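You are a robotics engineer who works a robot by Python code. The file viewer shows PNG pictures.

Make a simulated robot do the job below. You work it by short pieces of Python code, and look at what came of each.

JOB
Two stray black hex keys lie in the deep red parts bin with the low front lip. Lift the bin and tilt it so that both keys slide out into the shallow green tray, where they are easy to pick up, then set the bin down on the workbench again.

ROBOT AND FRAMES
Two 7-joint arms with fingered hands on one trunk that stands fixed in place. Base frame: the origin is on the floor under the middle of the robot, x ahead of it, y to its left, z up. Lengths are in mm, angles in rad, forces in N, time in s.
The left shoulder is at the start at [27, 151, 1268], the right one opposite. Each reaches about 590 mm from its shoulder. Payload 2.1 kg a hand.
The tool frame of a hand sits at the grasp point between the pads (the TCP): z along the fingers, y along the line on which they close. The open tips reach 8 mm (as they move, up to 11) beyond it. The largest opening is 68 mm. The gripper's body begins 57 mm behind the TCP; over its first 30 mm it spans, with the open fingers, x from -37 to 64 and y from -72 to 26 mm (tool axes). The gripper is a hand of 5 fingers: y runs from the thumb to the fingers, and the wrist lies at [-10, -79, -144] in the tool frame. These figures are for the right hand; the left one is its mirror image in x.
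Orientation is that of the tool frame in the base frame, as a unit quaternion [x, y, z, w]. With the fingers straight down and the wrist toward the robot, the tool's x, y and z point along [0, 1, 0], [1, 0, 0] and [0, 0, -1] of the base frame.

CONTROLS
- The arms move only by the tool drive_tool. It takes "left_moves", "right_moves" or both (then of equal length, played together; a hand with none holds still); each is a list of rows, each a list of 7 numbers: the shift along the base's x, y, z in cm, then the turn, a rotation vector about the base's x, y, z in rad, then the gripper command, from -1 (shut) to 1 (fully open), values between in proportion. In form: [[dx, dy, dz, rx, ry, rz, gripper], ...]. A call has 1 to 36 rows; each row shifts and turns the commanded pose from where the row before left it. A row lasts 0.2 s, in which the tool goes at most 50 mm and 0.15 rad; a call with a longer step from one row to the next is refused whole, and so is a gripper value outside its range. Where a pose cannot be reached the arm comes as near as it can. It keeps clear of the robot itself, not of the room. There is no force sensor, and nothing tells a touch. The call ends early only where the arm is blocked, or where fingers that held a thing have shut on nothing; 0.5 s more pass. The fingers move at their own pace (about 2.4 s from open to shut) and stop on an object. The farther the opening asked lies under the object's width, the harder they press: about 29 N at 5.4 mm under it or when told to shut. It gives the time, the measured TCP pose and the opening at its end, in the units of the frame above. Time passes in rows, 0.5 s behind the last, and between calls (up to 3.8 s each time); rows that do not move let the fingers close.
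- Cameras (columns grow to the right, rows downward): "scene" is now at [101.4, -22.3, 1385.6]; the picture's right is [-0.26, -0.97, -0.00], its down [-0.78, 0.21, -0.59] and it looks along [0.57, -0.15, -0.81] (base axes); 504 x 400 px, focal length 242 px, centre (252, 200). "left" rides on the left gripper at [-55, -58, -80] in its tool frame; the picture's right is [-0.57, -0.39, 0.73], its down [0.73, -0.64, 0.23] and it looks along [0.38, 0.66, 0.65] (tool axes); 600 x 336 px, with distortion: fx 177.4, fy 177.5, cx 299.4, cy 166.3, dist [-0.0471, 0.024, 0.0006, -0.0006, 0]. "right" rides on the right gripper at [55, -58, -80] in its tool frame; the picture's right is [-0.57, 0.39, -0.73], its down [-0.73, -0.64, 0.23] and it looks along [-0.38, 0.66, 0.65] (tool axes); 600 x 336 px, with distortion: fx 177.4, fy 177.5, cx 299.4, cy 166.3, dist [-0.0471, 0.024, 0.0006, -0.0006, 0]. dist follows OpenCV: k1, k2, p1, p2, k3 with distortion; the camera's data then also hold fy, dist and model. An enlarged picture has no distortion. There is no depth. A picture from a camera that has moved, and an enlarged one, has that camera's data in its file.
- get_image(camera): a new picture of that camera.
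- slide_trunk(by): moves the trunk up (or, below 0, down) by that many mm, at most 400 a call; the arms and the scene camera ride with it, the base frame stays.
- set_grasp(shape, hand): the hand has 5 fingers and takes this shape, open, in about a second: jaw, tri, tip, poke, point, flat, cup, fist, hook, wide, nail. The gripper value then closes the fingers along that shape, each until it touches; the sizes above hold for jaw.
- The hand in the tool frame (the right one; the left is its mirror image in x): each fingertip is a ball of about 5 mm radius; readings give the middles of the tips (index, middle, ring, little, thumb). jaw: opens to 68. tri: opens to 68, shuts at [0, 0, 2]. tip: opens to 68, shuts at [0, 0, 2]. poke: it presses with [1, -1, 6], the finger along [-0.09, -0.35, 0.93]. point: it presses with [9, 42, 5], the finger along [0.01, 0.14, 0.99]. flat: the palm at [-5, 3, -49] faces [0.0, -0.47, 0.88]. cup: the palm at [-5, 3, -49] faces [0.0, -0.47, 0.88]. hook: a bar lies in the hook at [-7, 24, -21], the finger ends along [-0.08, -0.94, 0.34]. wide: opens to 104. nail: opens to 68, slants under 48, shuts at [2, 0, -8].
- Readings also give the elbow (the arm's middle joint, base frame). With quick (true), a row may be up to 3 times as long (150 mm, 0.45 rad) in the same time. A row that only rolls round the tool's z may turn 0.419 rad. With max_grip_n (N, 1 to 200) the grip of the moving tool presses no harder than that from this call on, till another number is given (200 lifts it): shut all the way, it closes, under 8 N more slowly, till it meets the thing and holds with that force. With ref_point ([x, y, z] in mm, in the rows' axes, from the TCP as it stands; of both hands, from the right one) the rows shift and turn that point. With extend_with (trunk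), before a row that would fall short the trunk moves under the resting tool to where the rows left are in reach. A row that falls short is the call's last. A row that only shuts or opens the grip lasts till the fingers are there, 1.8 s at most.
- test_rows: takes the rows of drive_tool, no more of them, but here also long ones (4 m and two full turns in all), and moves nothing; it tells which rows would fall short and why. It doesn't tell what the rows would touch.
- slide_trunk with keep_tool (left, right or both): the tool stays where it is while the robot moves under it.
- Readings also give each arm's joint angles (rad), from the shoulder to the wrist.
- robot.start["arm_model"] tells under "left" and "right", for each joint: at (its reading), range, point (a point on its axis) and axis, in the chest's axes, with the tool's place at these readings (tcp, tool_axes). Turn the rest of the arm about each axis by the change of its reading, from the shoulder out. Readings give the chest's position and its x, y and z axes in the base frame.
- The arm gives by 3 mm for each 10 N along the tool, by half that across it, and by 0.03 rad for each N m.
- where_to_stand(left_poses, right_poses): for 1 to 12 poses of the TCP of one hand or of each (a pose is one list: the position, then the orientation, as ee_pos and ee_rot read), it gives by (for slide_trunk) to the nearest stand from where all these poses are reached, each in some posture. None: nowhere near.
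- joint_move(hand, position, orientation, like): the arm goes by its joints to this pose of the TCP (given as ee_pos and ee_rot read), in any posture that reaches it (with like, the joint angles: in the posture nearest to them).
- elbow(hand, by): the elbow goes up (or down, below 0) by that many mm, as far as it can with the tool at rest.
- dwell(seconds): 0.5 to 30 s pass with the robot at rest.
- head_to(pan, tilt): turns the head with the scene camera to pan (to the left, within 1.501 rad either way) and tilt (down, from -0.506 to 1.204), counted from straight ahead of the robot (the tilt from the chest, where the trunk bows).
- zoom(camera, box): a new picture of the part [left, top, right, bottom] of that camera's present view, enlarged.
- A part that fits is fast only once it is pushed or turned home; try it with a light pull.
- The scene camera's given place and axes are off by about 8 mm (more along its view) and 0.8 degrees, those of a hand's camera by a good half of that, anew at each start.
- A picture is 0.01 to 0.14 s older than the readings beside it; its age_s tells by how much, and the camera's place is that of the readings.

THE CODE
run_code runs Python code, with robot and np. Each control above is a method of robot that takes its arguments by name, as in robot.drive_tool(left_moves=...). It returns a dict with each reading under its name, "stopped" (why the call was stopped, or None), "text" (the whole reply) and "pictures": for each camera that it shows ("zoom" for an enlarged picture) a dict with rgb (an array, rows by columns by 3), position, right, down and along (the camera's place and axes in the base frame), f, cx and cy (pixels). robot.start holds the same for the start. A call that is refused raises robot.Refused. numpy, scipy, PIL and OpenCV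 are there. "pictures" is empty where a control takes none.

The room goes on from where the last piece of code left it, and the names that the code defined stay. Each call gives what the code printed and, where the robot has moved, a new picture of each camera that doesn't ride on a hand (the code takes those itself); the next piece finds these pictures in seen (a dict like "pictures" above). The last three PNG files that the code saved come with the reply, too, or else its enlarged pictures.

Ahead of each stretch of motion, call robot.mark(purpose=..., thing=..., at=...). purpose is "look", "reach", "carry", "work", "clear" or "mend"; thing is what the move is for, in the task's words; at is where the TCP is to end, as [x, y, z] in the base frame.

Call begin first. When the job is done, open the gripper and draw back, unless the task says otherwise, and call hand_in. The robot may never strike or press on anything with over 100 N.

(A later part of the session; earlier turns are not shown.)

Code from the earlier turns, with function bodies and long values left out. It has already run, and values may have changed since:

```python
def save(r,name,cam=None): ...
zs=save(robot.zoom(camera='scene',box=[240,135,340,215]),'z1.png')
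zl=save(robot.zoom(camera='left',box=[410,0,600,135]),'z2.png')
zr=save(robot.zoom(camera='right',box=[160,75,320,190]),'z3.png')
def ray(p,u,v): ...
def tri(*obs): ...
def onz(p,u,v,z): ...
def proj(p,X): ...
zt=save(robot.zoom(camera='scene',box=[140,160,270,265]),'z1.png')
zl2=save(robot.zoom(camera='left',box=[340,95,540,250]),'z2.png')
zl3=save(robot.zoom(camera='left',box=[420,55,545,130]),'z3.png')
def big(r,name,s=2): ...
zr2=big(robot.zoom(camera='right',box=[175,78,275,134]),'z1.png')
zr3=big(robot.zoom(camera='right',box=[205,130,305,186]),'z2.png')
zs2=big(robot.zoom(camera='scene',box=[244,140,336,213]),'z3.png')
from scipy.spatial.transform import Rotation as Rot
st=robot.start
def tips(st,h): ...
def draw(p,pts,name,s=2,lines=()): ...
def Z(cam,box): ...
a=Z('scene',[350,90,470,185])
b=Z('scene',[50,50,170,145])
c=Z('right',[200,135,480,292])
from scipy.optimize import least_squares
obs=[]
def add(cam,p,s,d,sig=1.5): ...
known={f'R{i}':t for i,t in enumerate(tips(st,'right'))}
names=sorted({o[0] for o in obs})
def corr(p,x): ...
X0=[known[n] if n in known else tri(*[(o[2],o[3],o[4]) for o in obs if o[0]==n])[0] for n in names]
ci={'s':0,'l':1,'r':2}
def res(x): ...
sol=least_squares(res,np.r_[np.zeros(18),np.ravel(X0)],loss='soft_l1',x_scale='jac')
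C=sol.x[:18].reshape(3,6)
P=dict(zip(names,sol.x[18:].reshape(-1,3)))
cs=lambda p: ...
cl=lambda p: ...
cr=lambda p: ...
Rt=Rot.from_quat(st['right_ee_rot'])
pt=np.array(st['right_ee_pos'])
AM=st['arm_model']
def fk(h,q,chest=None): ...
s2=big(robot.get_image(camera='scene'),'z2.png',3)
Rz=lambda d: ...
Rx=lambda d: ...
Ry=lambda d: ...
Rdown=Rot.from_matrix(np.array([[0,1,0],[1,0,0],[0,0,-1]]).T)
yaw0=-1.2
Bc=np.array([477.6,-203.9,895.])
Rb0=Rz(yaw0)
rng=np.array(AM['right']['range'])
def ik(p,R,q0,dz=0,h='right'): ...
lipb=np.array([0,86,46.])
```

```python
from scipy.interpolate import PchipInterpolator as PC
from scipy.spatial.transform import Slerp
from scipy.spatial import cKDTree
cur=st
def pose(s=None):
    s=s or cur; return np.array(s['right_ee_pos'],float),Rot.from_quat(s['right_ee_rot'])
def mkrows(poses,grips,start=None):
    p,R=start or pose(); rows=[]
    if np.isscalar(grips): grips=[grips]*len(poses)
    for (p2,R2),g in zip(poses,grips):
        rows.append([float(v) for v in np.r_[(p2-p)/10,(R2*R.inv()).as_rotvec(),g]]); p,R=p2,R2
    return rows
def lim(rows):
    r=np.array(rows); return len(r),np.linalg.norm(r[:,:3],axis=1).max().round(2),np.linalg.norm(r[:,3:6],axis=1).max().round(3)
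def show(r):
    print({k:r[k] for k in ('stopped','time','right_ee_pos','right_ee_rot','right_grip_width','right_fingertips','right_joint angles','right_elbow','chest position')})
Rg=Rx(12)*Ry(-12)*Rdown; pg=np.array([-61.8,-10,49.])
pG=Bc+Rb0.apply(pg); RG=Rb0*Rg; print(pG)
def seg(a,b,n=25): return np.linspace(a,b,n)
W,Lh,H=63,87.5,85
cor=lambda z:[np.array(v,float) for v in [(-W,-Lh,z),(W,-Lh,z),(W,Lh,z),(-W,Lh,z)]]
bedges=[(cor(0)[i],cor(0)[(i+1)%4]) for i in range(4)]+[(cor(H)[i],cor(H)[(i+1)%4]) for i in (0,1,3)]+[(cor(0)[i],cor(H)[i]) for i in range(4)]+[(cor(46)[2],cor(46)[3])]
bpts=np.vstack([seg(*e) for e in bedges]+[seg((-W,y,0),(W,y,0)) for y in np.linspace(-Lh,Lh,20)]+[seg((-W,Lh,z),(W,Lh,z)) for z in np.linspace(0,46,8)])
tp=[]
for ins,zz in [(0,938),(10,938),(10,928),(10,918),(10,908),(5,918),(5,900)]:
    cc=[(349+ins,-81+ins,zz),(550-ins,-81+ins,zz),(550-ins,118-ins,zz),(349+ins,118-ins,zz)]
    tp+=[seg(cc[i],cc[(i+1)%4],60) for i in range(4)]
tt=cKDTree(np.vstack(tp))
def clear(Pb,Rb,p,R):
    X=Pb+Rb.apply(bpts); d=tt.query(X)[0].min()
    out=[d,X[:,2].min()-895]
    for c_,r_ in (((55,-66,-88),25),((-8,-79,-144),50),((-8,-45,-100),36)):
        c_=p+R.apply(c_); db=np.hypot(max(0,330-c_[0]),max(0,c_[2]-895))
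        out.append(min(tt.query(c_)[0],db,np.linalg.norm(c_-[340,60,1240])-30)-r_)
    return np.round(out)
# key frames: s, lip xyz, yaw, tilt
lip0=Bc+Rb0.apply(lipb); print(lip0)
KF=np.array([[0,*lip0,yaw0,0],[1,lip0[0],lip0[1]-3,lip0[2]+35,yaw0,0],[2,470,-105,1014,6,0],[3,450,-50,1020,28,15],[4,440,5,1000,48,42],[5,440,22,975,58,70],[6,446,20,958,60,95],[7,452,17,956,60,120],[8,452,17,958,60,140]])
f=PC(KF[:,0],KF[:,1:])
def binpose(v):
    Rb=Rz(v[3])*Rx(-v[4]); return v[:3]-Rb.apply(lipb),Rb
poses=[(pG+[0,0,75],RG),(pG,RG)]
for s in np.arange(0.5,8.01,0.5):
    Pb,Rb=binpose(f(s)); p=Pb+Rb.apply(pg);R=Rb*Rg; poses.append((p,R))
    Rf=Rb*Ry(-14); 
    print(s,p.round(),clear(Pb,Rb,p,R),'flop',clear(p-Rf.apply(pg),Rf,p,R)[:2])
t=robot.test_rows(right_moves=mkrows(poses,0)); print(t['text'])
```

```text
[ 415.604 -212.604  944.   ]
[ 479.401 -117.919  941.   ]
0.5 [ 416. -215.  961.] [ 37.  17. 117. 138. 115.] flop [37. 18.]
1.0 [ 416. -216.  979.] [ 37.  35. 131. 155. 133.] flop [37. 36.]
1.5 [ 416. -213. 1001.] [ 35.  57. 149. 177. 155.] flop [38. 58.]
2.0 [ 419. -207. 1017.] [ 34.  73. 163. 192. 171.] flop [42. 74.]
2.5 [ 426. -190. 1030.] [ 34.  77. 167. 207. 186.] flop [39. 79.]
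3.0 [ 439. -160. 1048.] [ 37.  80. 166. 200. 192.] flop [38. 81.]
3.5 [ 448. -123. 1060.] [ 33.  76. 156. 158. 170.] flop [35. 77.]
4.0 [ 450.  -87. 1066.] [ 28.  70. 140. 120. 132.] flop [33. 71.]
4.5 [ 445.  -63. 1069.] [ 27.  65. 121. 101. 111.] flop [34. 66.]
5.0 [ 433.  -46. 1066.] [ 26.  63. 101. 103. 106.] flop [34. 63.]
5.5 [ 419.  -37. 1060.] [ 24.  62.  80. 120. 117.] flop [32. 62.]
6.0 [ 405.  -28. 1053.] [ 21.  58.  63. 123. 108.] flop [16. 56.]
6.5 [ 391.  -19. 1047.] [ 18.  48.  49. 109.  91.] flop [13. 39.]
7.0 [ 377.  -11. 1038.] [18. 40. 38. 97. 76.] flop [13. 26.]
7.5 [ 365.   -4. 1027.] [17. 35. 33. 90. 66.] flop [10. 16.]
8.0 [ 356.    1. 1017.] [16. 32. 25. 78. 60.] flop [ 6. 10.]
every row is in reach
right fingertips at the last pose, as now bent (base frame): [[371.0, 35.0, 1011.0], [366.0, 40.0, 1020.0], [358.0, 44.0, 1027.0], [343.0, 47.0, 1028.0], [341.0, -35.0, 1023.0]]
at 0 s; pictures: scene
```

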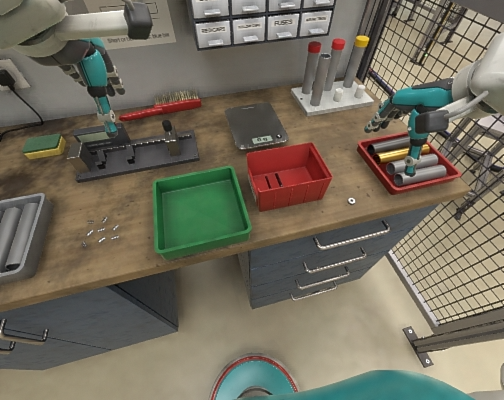

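```python
def ease(t): return t*t*(3-2*t)
p0,R0_=pose(); pA=pG+[0,0,62]
sl=Slerp([0,1],Rot.concatenate([R0_,RG]))
n=12; poses=[];gr=[]
ctrl=pA+[-10,0,90]
for i in range(1,n+1):
    t=ease(i/n); poses.append(((1-t)**2*p0+2*t*(1-t)*ctrl+t*t*pA,sl(t))); gr.append(1-0.9*i/n)
rows=mkrows(poses,gr); print(lim(rows))
robot.mark(purpose='reach',thing='deep red parts bin',at=pG.round(1).tolist())
cur=robot.drive_tool(right_moves=rows); show(cur); cmd=poses[-1]
def binlines(Pb,Rb,W=62,Lh=86.5):
    cor=lambda z:[np.array(v,float) for v in [(-W,-Lh,z),(W,-Lh,z),(W,Lh,z),(-W,Lh,z)]]
    e=[(cor(0)[i],cor(0)[(i+1)%4]) for i in range(4)]+[(cor(H)[i],cor(H)[(i+1)%4]) for i in (0,1,3)]+[(cor(0)[i],cor(H)[i]) for i in range(4)]+[(cor(46)[2],cor(46)[3])]
    return [(Pb+Rb.apply(a_),Pb+Rb.apply(b_)) for a_,b_ in e]
r1=robot.get_image(camera='right')['pictures']['right']
draw(cr(r1),[pG],'z1.png',2,binlines(Bc,Rb0))
s3=Z('scene',[230,90,400,225]); draw(cs(s3),list(tips(cur,'right'))+[pG],'z2.png',2,binlines(Bc,Rb0))
```

```text
(12, np.float64(3.17), np.float64(0.037))
{'stopped': None, 'time': 3.0, 'right_ee_pos': [415.5, -213.4, 1005.4], 'right_ee_rot': [0.715, 0.684, 0.147, 0.001], 'right_grip_width': 36.7, 'right_fingertips': [[3.3, 23.3, 2.4], [-7.1, 23.0, 1.4], [-18.5, 23.9, 0.4], [-27.8, 25.0, -8.1], [-0.1, -24.5, 2.4]], 'right_joint angles': [0.431, 0.829, -0.508, 1.642, 0.642, -0.778, 0.609], 'right_elbow': [107.8, -306.0, 1132.8], 'chest position': [12.0, -1.0, 1268.4]}
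at 3 s; pictures: scene, z1.png, z2.png
```

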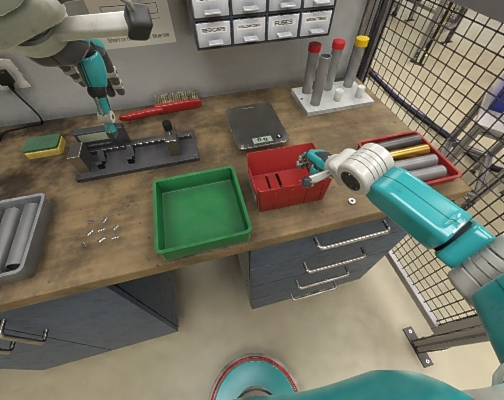

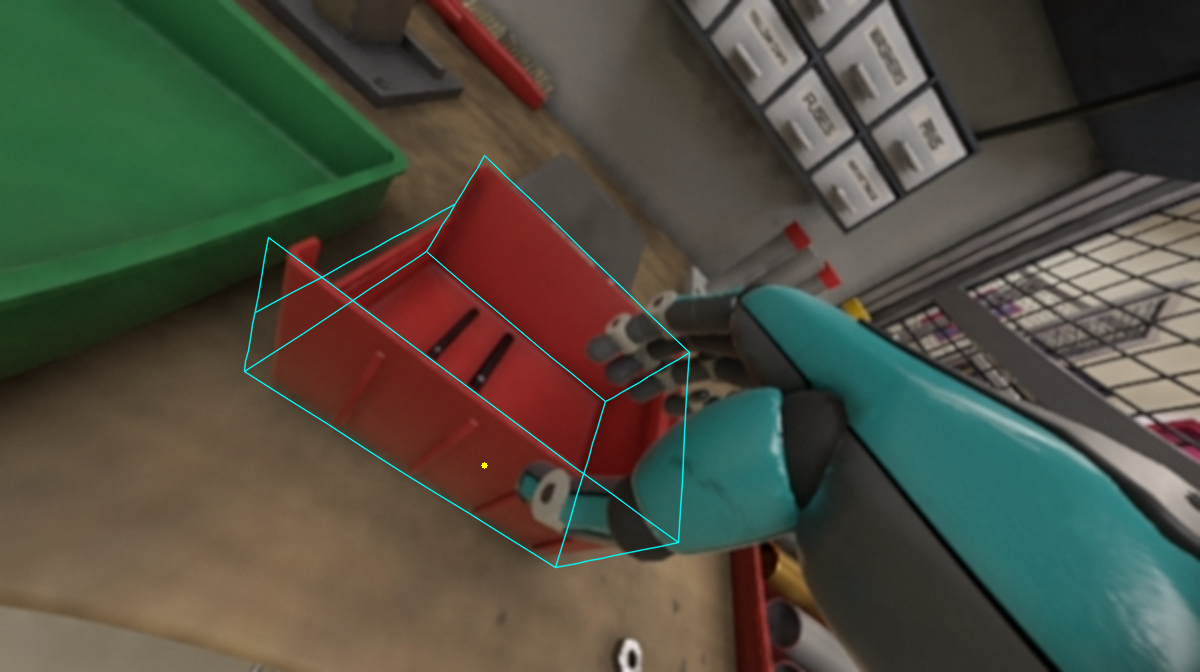

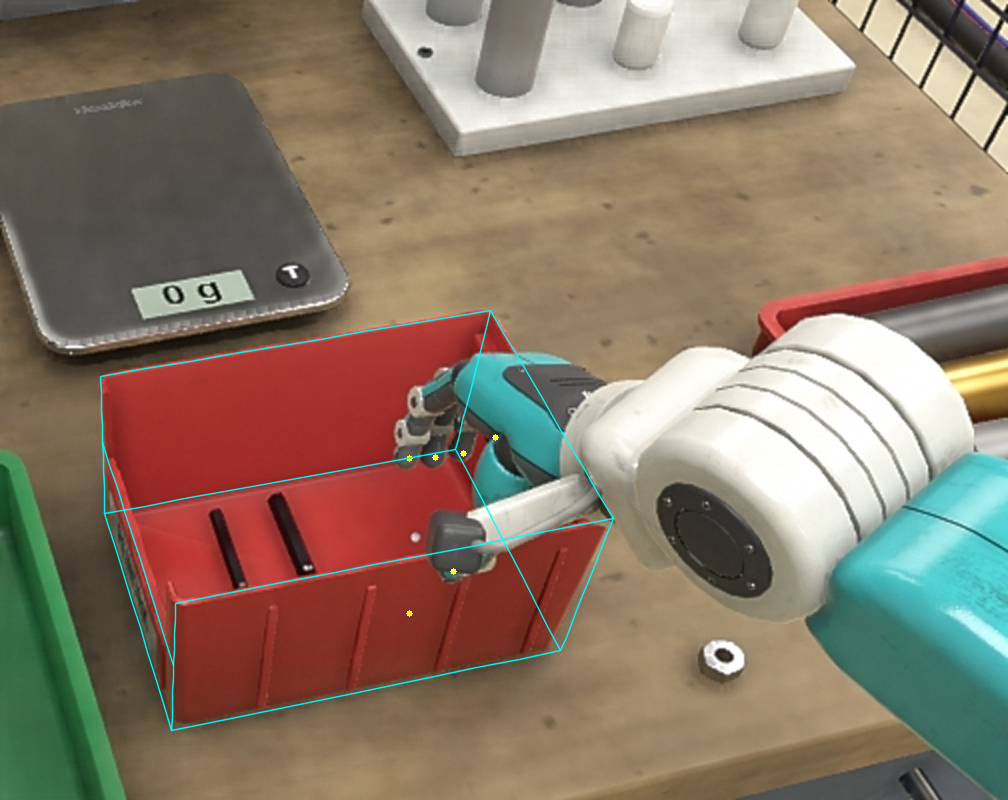

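```python
r2=big(robot.zoom(camera='right',box=[110,105,350,265]),'z1.png')
draw(cr(r2),[P[k] for k in ('r1t','r2t','r3t','r1b','r2b','r3b','l6','l8','k1','k2','nst','cNF','lipf')]+list(tips(cur,'right')),'z2.png')
l2=big(robot.zoom(camera='left',box=[420,0,600,125]),'z3.png')
```

```text
at 3 s; pictures: z1.png, z2.png, z3.png
```

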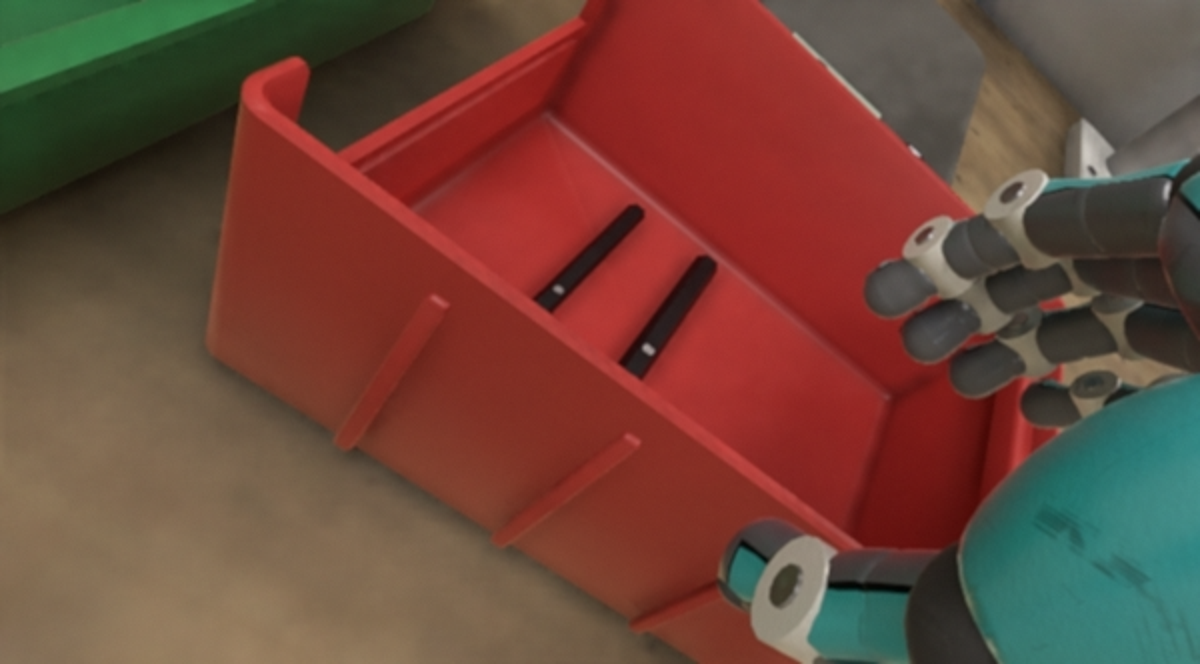

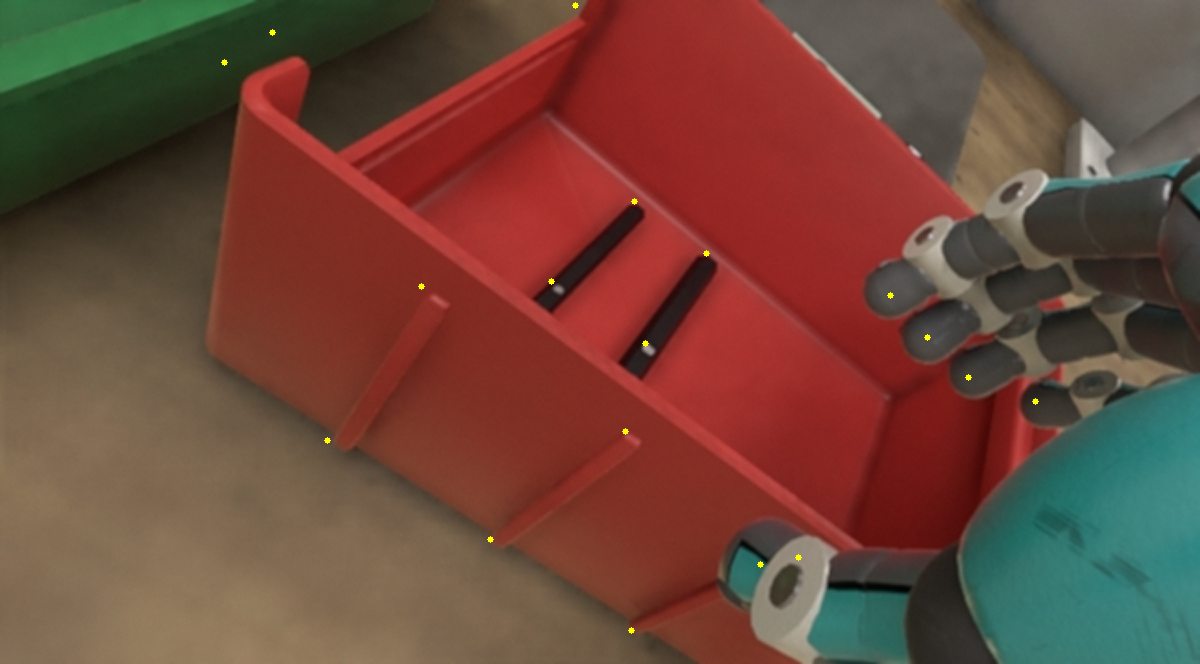

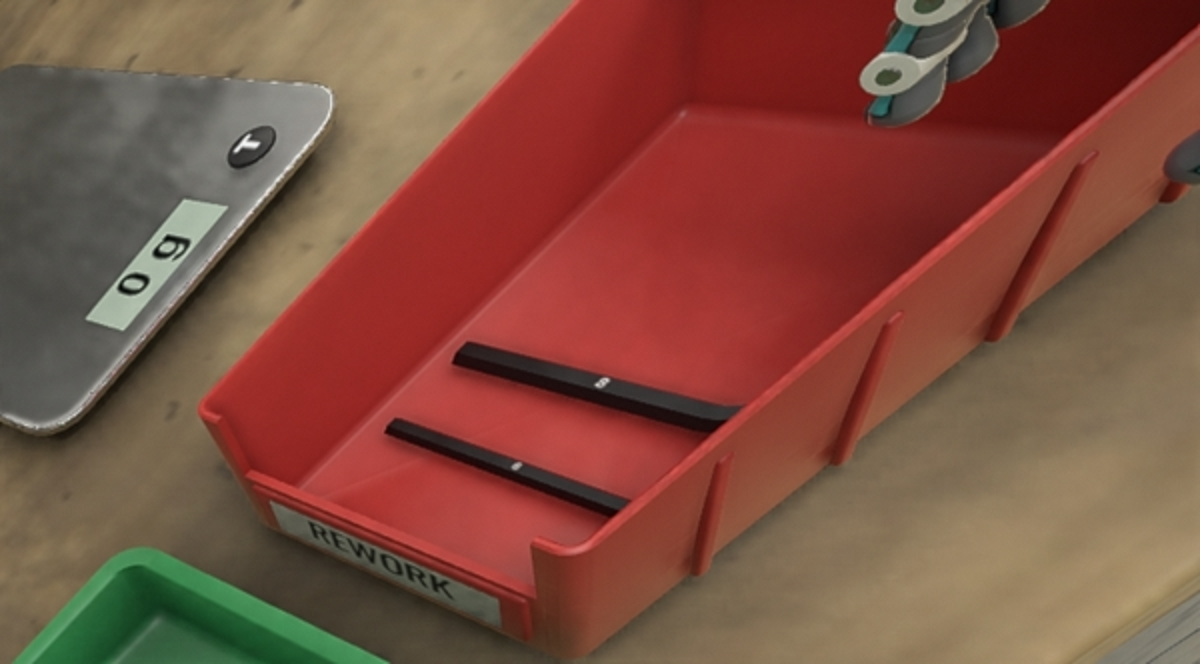

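```python
add('r',r2,2,dict(r1t=(438,302),r2t=(632,440),r1b=(343,445),r2b=(499,542),r3b=(636,628),l6=(558,289),l8=(649,349),k1=(636,210),k2=(707,261),nst=(300,62),cNF=(251,92),lipf=(582,20),ifb=(888,397),Q0=(892,290),Q1=(930,335),Q2=(977,372)),1.5)
add('s',s3,2,dict(Q0=(406,457),Q1=(432,455)),1.5)
add('l',l2,2,dict(Q0=(897,104)),3)
known.update({f'Q{i}':t for i,t in enumerate(tips(cur,'right'))})
names=sorted({o[0] for o in obs})
Pold=P
sol=least_squares(res,np.r_[C.ravel(),np.ravel([P[n] if n in P else known[n] for n in names])],loss='soft_l1',x_scale='jac')
C=sol.x[:18].reshape(3,6);P=dict(zip(names,sol.x[18:].reshape(-1,3)))
print(C,sol.cost,len(sol.fun))
for n in names: print(n,P[n].round(1),(P[n]-Pold.get(n,known.get(n))).round(1))
print([onz(cr(r2),u/2,v/2,P['cNF'][2]) for u,v in [(400,212),(600,357),(800,505)]])
```

```text
[[-4.754 -5.738 -5.071  0.002 -0.004  0.   ]
 [-2.018  0.755  2.761  0.008 -0.    -0.002]
 [-0.139 -1.189  6.307 -0.009  0.003 -0.002]] 16.182624052339953 272
L0 [ 403.6   60.  1242. ] [-0.1  0.  -0.1]
L1 [ 404.1   70.6 1241.6] [-0.1  0.  -0.1]
L4 [ 326.5   64.3 1242.8] [-0.   0.1  0. ]
Q0 [ 439.1 -211.  1008.7] [0.3 0.2 0.1]
Q1 [ 438.3 -221.4 1007.3] [0.1 0.1 0.1]
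Q2 [ 439.  -233.2 1007. ] [ 0.5 -0.3  1. ]
R0 [ 313.1 -226.8 1196.8] [-0.4 -0.3 -0.3]
R1 [ 313.5 -238.1 1196. ] [-0.4 -0.2 -0.2]
R2 [ 313.6 -249.  1198.7] [-0.4 -0.1 -0.2]
R4 [ 236.4 -230.5 1197.6] [-0.1 -0.  -0.1]
T [ 674.2 -256.7  899.1] [ 13.3  -7.8 -13. ]
cFB [ 544.8 -297.7  970.1] [ 8.6 -7.3 -9.6]
cFF [ 548.7 -123.   970.2] [ 8.9 -3.2 -9.6]
cNB [ 420.8 -294.4  970. ] [ 5.7 -6.7 -9.5]
cNF [ 425.1 -120.3  970.1] [ 5.9 -2.6 -9.5]
fst [ 541.4 -121.5  969.9] [ 8.7 -3.1 -9.6]
ifb [ 539.7 -291.6  886.8] [  9.1  -7.9 -12.5]
k1 [ 533.6 -171.5  888. ] [  9.   -4.6 -12.4]
k2 [ 534.2 -201.3  889.4] [  9.   -5.4 -12.4]
l6 [ 486.1 -169.6  891. ] [  7.7  -4.3 -11.8]
l8 [ 486.4 -200.8  892.9] [  7.6  -5.1 -11.8]
ledge [ 541.3 -294.1  961.8] [  8.9  -7.5 -10.2]
lipf [ 540.  -123.4  930.2] [  9.2  -3.4 -11. ]
nst [ 434.3 -119.4  970.3] [ 6.4 -2.8 -9.6]
r1b [ 422.2 -157.7  887.3] [  6.   -3.6 -11.5]
r1t [ 421.  -157.6  958.9] [ 5.7 -3.4 -9.4]
r2b [ 421.6 -197.9  887.3] [  5.8  -4.6 -11.6]
r2t [ 420.2 -197.3  958.7] [ 5.5 -4.2 -9.3]
r3b [ 420.4 -238.2  887.4] [  5.8  -5.6 -11.6]
r3t [ 418.6 -237.2  959.1] [ 5.4 -5.1 -9.3]
r4b [ 419.9 -278.1  887.1] [  5.7  -6.6 -11.6]
r4t [ 418.  -276.9  958.9] [ 5.3 -6.1 -9.3]
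tFL [555.6 116.5 928.3] [  9.2   1.9 -10.1]
tFR [553.  -79.1 928.3] [  8.8  -2.1 -10.1]
tNL [359.5 116.3 928.4] [  5.1   2.6 -10.1]
tNR [357.8 -77.6 928.2] [  4.5  -1.5 -10.1]
tifl [550.7 112.1 883.7] [ 10.1   2.1 -12.4]
tifr [550.4 -74.9 883.6] [  9.7  -2.3 -12.4]
[array([ 423.1, -145.7,  970.1]), array([ 422.6, -182.9,  970.1]), array([ 421.4, -228. ,  970.1])]
at 3 s; pictures: none, as the robot has not moved
```

```python
yaw0=-1.35; Rb0=Rz(yaw0); ZB=882.5; H=87.5
Bc=np.array([484.9,-208.9,ZB])
pG=np.array([421.8,-217.0,935.]); RG=Rb0*Rg
p0,R0_=cmd; sl=Slerp([0,1],Rot.concatenate([R0_,RG]))
n=7; ctrl=pG+[0,0,45]
poses=[((1-t)**2*p0+2*t*(1-t)*ctrl+t*t*pG,sl(t)) for t in ease(np.arange(1,n+1)/n)]
rows=mkrows(poses,0.1,cmd); print(lim(rows))
robot.mark(purpose='reach',thing='deep red parts bin',at=pG.round(1).tolist())
cur=robot.drive_tool(right_moves=rows); show(cur); cmd=poses[-1]
r3=big(robot.zoom(camera='right',box=[170,100,490,300]),'z1.png')
s4=big(robot.zoom(camera='scene',box=[240,135,350,222]),'z2.png')
l3=big(robot.zoom(camera='left',box=[420,0,600,125]),'z3.png')
```

```text
(7, np.float64(1.54), np.float64(0.001))
{'stopped': None, 'time': 5.5, 'right_ee_pos': [419.9, -215.4, 935.3], 'right_ee_rot': [0.715, 0.684, 0.147, 0.001], 'right_grip_width': 36.8, 'right_fingertips': [[3.3, 23.3, 2.4], [-7.1, 23.0, 1.4], [-18.5, 23.9, 0.4], [-27.8, 25.0, -8.1], [-0.1, -24.5, 2.4]], 'right_joint angles': [0.429, 0.686, -0.583, 1.302, 0.646, -0.511, 0.461], 'right_elbow': [117.6, -277.9, 1112.2], 'chest position': [12.1, -0.9, 1268.4]}
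at 6 s; pictures: scene, z1.png, z2.png, z3.png
```

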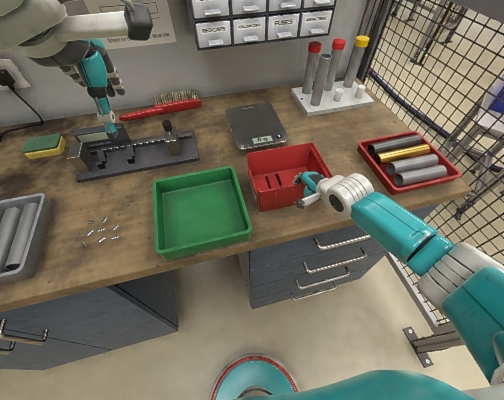

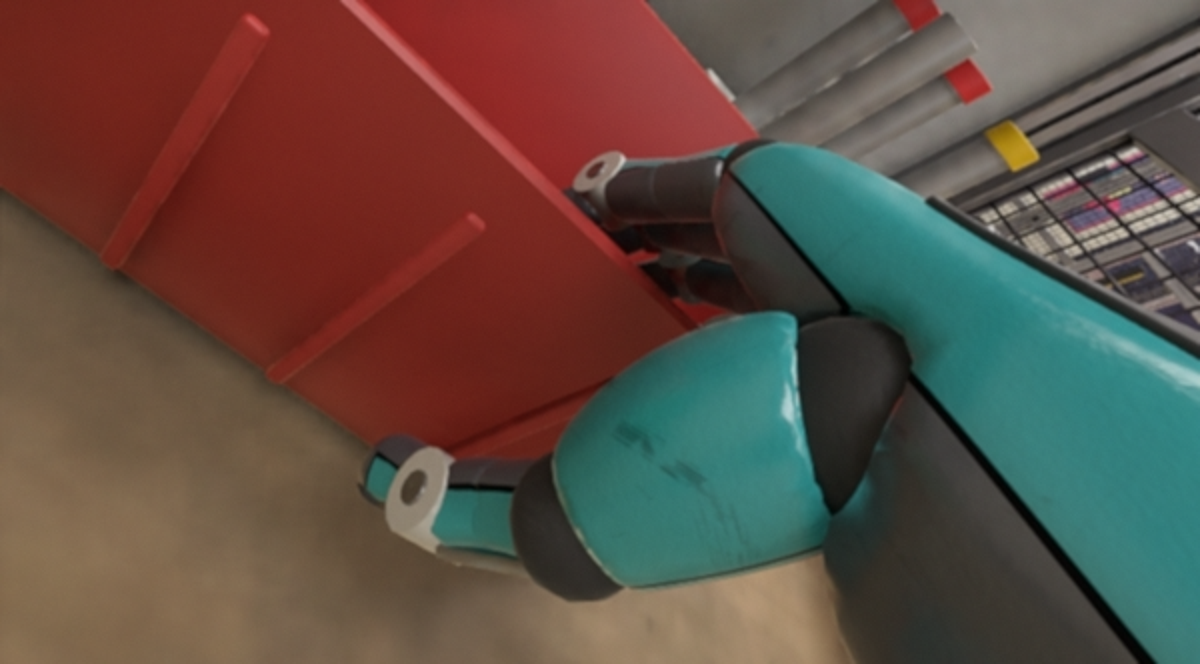

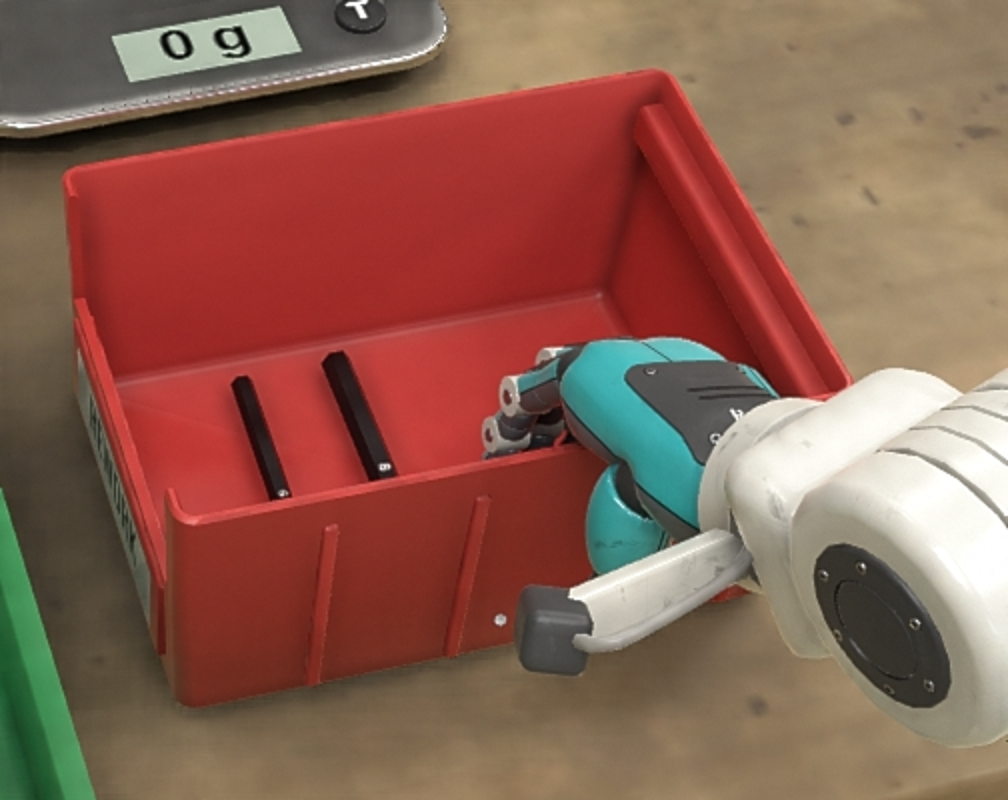

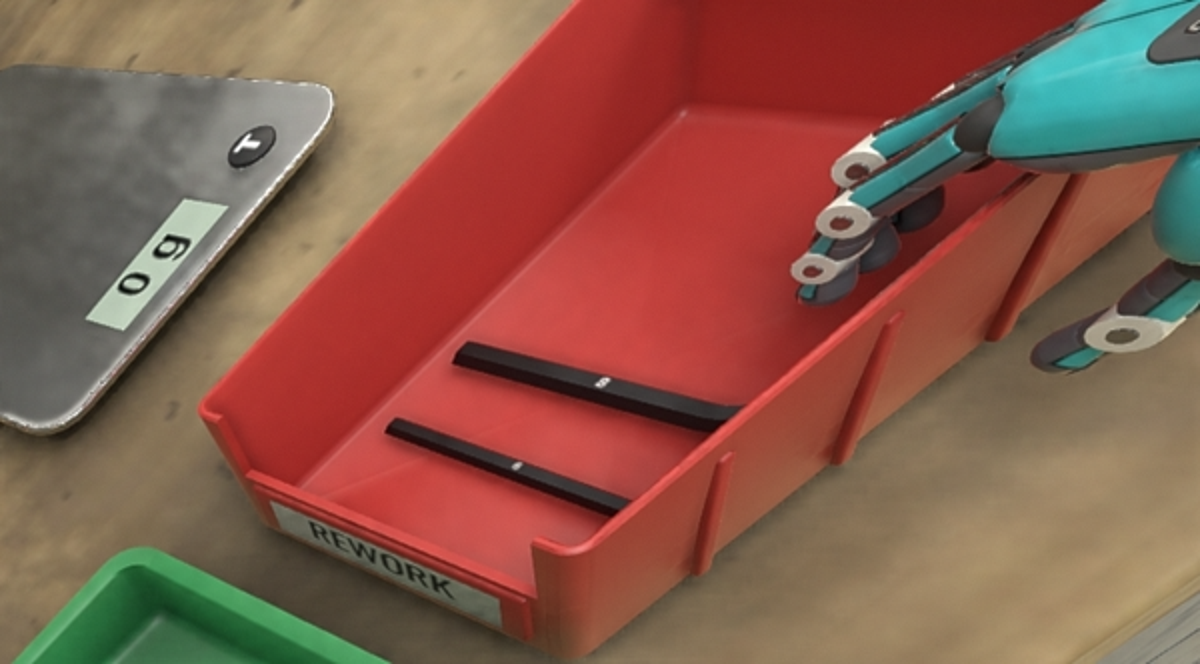

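```python
for n,(u,v),(u2,v2) in [('r1t',(252,27),(438,302)),('r2t',(474,224),(632,440)),('r1b',(110,262),(343,445)),('r2b',(275,378),(499,542))]:
    print(n,proj(cr(r3),P[n])*2,(u,v),tri((cr(r3),u/2,v/2),(cr(r2),u2/2,v2/2)),P[n])
robot.mark(purpose='reach',thing='deep red parts bin',at=pG.round(1).tolist())
cur=robot.drive_tool(right_moves=[[0,0,0,0,0,0,-1]]); show(cur); grasp=cur
r4=big(robot.zoom(camera='right',box=[170,100,490,300]),'z1.png')
s5=big(robot.zoom(camera='scene',box=[240,135,350,222]),'z2.png')
l4=big(robot.zoom(camera='left',box=[420,0,600,125]),'z3.png')
rg_full=robot.get_image(camera='right')['pictures']['right']
```

```text
r1t [260.183  27.099] (252, 27) (array([ 421.4, -157.1,  957.8]), [0.5, 0.5]) [ 420.979 -157.58   958.891]
r2t [481.475 224.654] (474, 224) (array([ 421.3, -197.3,  956.9]), [0.4, 0.4]) [ 420.173 -197.273  958.707]
r1b [111.49  269.329] (110, 262) (array([ 419.6, -157.8,  894.1]), [0.3, 0.3]) [ 422.207 -157.727  887.254]
r2b [276.221 381.491] (275, 378) (array([ 420.7, -197.2,  889.8]), [0.4, 0.4]) [ 421.599 -197.901  887.349]
{'stopped': None, 'time': 7.5, 'right_ee_pos': [419.8, -215.7, 935.3], 'right_ee_rot': [0.714, 0.685, 0.146, 0.002], 'right_grip_width': 0.0, 'right_fingertips': [[4.7, 2.2, 3.4], [-7.8, 2.2, 1.4], [-18.0, 2.0, 1.3], [-28.4, 9.9, -8.5], [0.8, -5.2, 2.0]], 'right_joint angles': [0.429, 0.688, -0.585, 1.304, 0.649, -0.513, 0.459], 'right_elbow': [115.0, -277.7, 1113.3], 'chest position': [12.3, -0.8, 1268.3]}
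at 7 s; pictures: scene, z1.png, z2.png, z3.png
```

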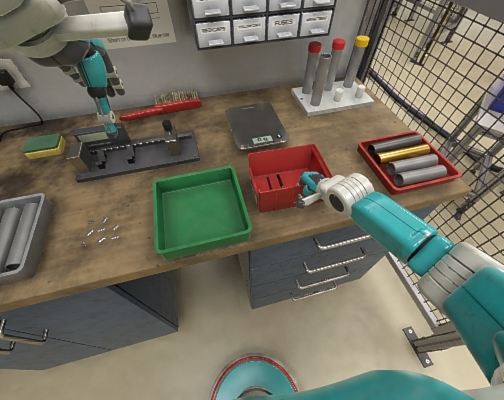

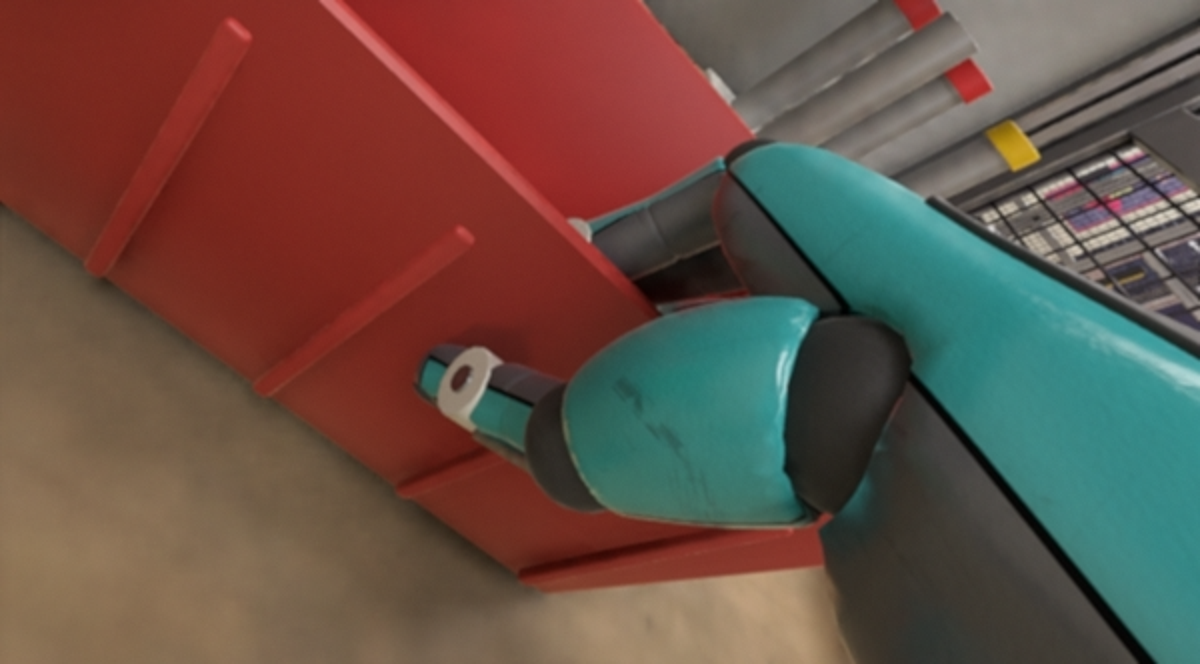

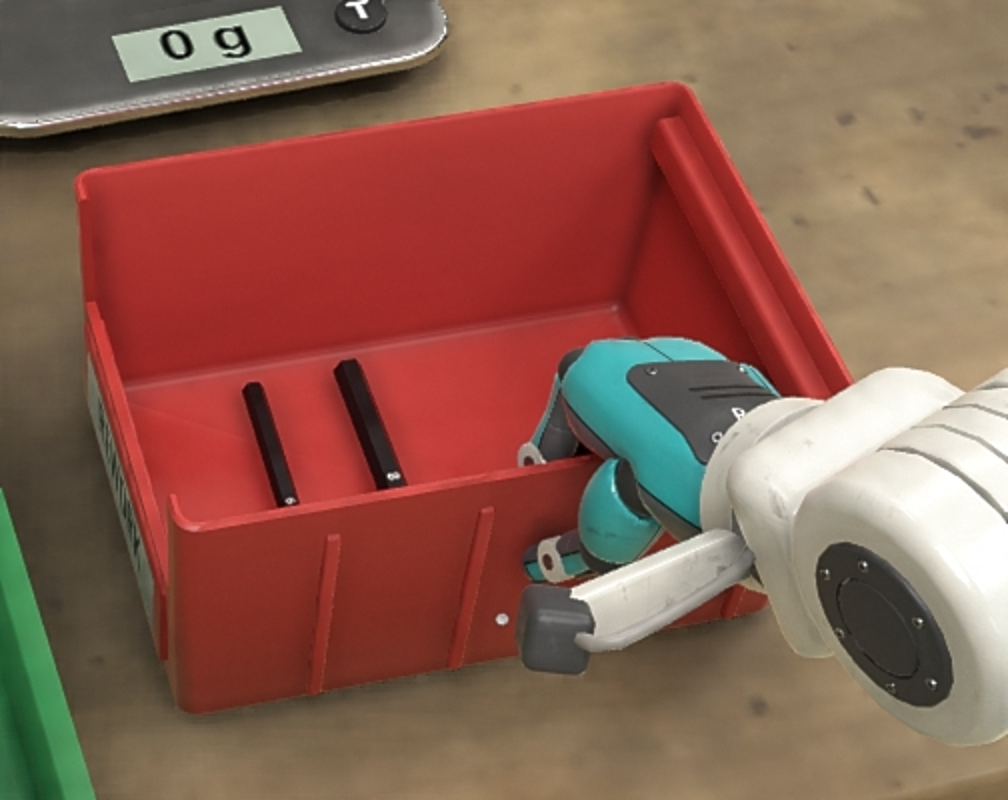

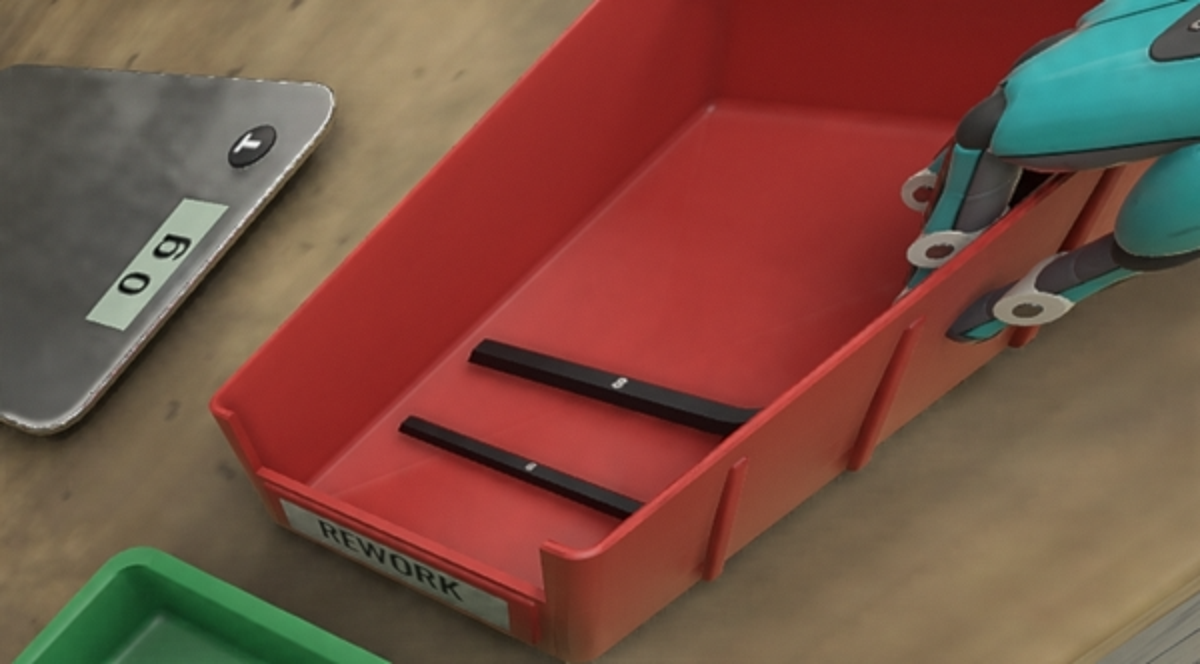

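```python
LM={n:Rb0.inv().apply(P[n]-Bc) for n in P if n[0] in 'cfinr' or n in('ledge','lipf')}
def fitbin(ob,P0,R0):
    def r(x):
        R=Rot.from_rotvec(x[3:])*R0
        return np.concatenate([proj(p,P0+x[:3]+R.apply(LM[n]))-np.array(uv)/s for p,s,d in ob for n,uv in d.items()])
    s=least_squares(r,np.zeros(6),x_scale='jac'); return P0+s.x[:3],Rot.from_rotvec(s.x[3:])*R0,np.abs(s.fun).max()
Pg_,Rg_,e=fitbin([(cs(s5),2,dict(cFF=(82,175),cFB=(683,87),cNF=(184,523),r1t=(334,538),r2t=(487,511),r1b=(316,693),r2b=(454,666),ifb=(616,304))),(cr(r4),2,dict(r1t=(234,29),r2t=(463,235),r1b=(95,270),r2b=(262,390),r3b=(404,492)))],Bc,Rb0)
print(Pg_,Rg_.as_euler('xyz',degrees=True),e)
n=7; poses=[(pG+np.array([0,0,65])*t,RG) for t in ease(np.arange(1,n+1)/n)]
rows=mkrows(poses,-1,cmd)
robot.mark(purpose='carry',thing='deep red parts bin',at=poses[-1][0].round(1).tolist())
cur=robot.drive_tool(right_moves=rows); show(cur); cmd=poses[-1]
r5=big(robot.zoom(camera='right',box=[170,100,490,300]),'z1.png')
s6=big(robot.zoom(camera='scene',box=[240,115,360,210]),'z2.png')
l5=big(robot.zoom(camera='left',box=[380,0,600,125]),'z3.png')
```

```text
[ 481.006 -209.628  883.253] [-0.054 -0.706 -2.965] 2.698579846453157
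{'stopped': None, 'time': 9.2, 'right_ee_pos': [419.7, -217.5, 1002.2], 'right_ee_rot': [0.714, 0.684, 0.146, 0.001], 'right_grip_width': 0.0, 'right_fingertips': [[3.0, -0.6, 1.5], [-5.6, -9.7, -4.6], [-17.2, -3.8, -2.9], [-27.5, 6.3, -9.6], [14.7, 7.5, -4.4]], 'right_joint angles': [0.443, 0.815, -0.506, 1.592, 0.67, -0.757, 0.564], 'right_elbow': [111.5, -300.8, 1129.1], 'chest position': [12.5, -1.3, 1268.4]}
at 9 s; pictures: scene, z1.png, z2.png, z3.png
```

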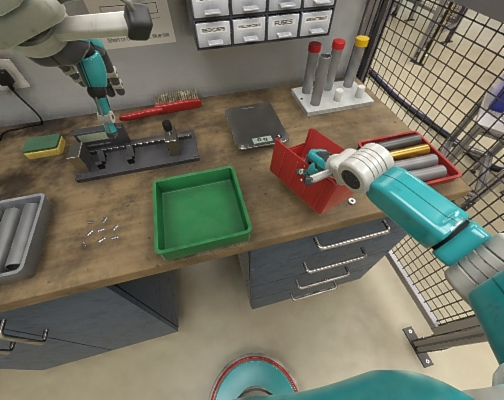

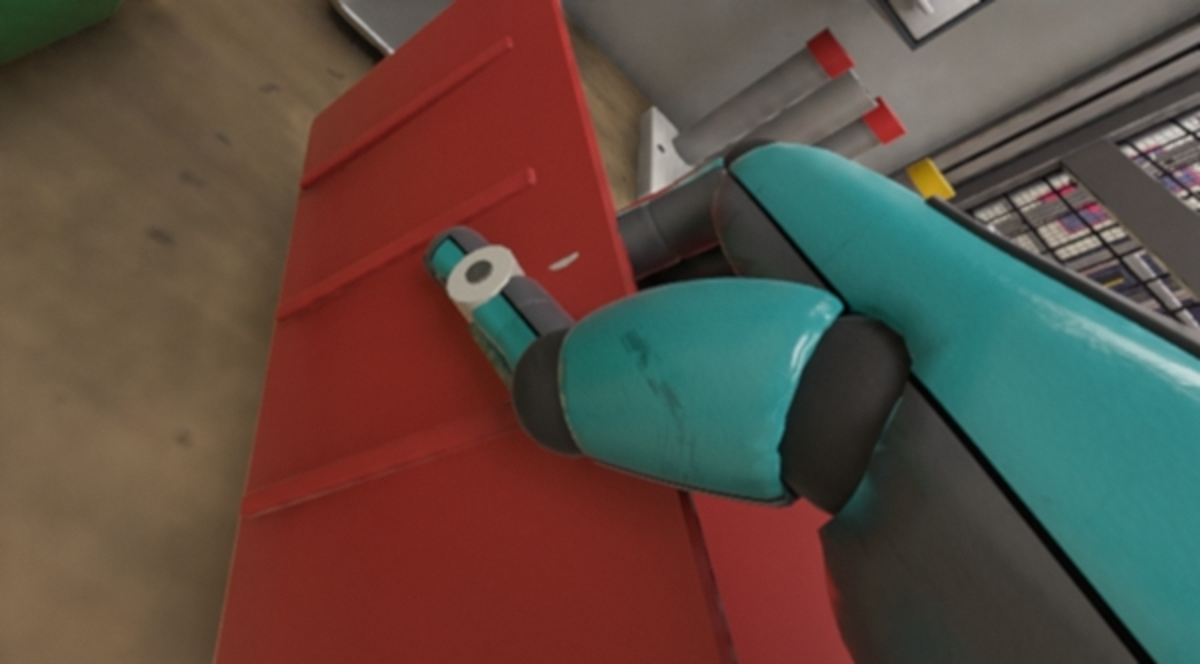

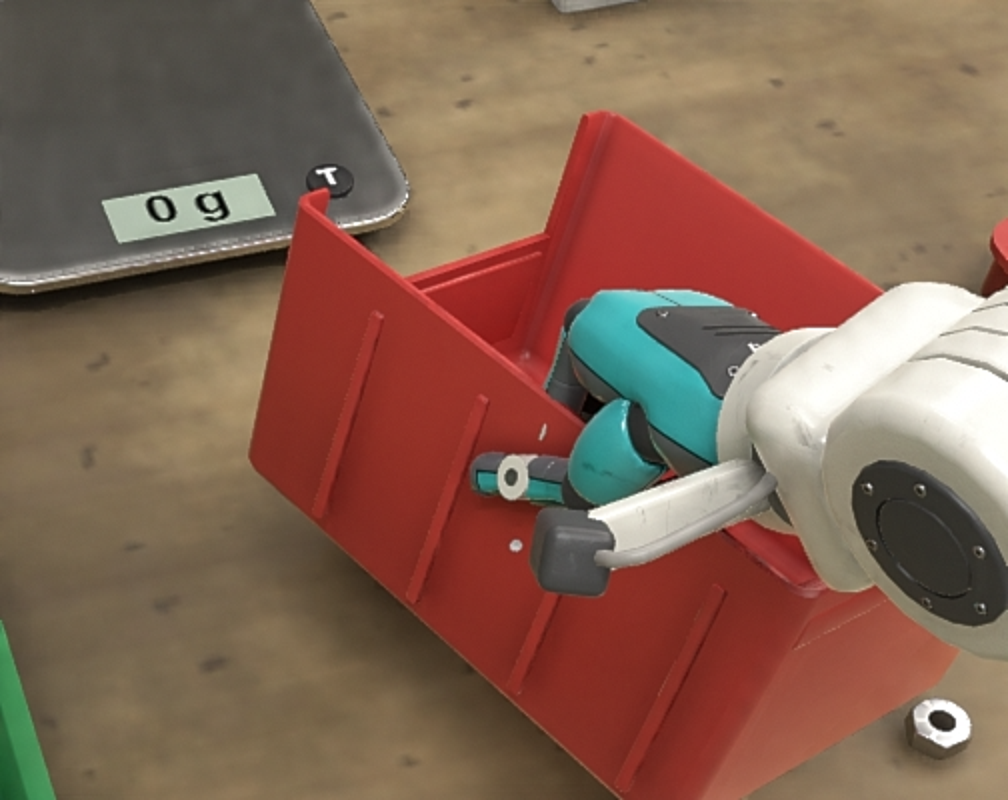

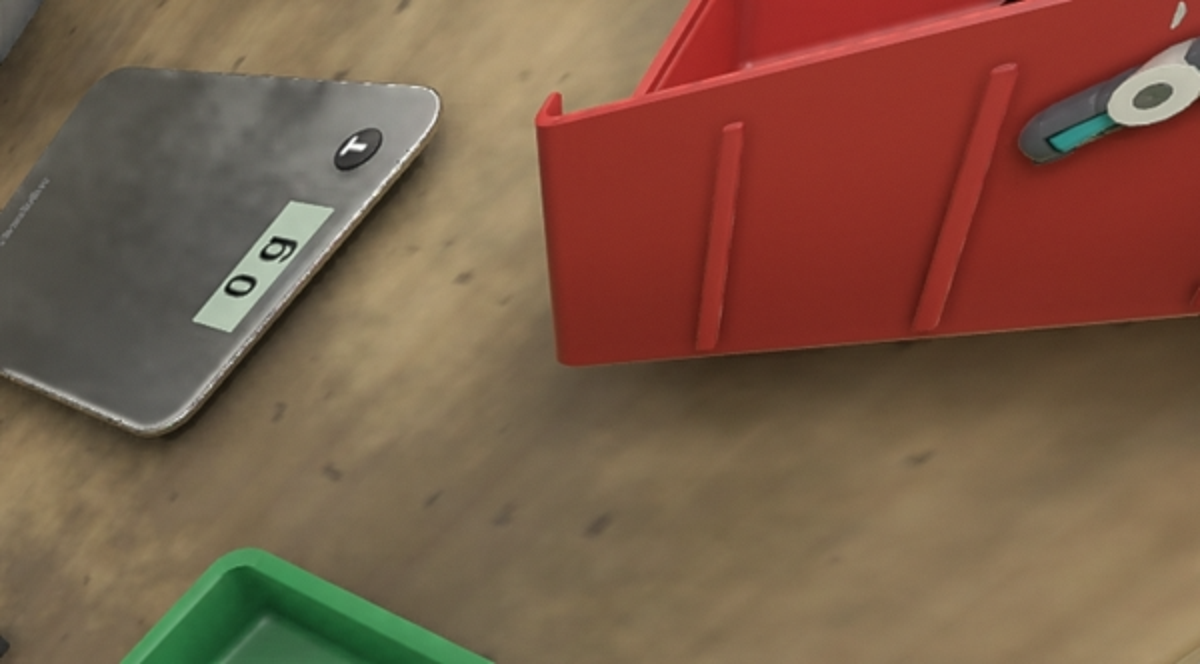

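```python
ob=[(cs(s6),2,dict(cFF=(606,114),cNF=(305,200),nst=(324,190),fst=(586,117),lipf=(546,236),r1t=(377,315),r2t=(482,399),r4t=(718,588),r1b=(319,516),r2b=(412,600),r3b=(514,692),r4b=(624,791))),
(cr(r5),2,dict(r1t=(508,42),r2t=(530,177),r1b=(303,184),r2b=(281,312),r3b=(245,508))),
(cl(l5),2,dict(r1t=(734,126),r2t=(1005,68),r1b=(707,348),r2b=(926,329),cNF=(541,120),nst=(556,94)))]
Pb1,Rb1,e=fitbin(ob,Bc+[-30,-50,65],Rz(-55)); print(Pb1,Rb1.as_euler('xyz',degrees=True),e)
p,R=pose()
print('tips in bin',Rb1.inv().apply(tips(cur,'right')-Pb1)); print('tcp in bin',Rb1.inv().apply(p-Pb1)); print('tool axes in bin\n',(Rb1.inv()*R).as_matrix().T)
print('corners',[(Pb1+Rb1.apply(c_)).round() for c_ in cor(0)])
print({k:LM[k].round(1) for k in ('cNF','cNB','r2t','r3t','lipf')})
rr=robot.zoom(camera='right',box=[170,100,490,300]); print(rr['text'])
r6=big(rr,'z1.png')
r7=big(robot.get_image(camera='right'),'z2.png')
s7=big(robot.zoom(camera='scene',box=[285,140,350,192]),'z3.png')
```

```text
[ 444.557 -252.797  937.523] [ -0.497  12.745 -68.21 ] 7.5159449112294965
tips in bin [[-58.067  -9.412  52.138]
 [-54.114 -22.411  55.2  ]
 [-41.048 -21.172  55.25 ]
 [-28.545 -18.06   64.577]
 [-66.542   0.566  60.258]]
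tcp in bin [-55.236 -10.445  53.728]
tool axes in bin
 [[-0.924  0.382  0.007]
 [ 0.367  0.882  0.297]
 [ 0.107  0.277 -0.955]]
corners [array([ 341., -228.,  952.]), array([ 386., -342.,  924.]), array([ 549., -277.,  923.]), array([ 503., -163.,  951.])]
{'cNF': array([-61.9,  87.2,  87.6]), 'cNB': array([-62.1, -87. ,  87.5]), 'r2t': array([-65. ,  10.1,  76.2]), 'r3t': array([-65.6, -29.9,  76.6]), 'lipf': array([53.1, 86.8, 47.7])}
1.63 times; it has an f, cx and cy of its own
at 9 s; pictures: z1.png, z2.png, z3.png
```

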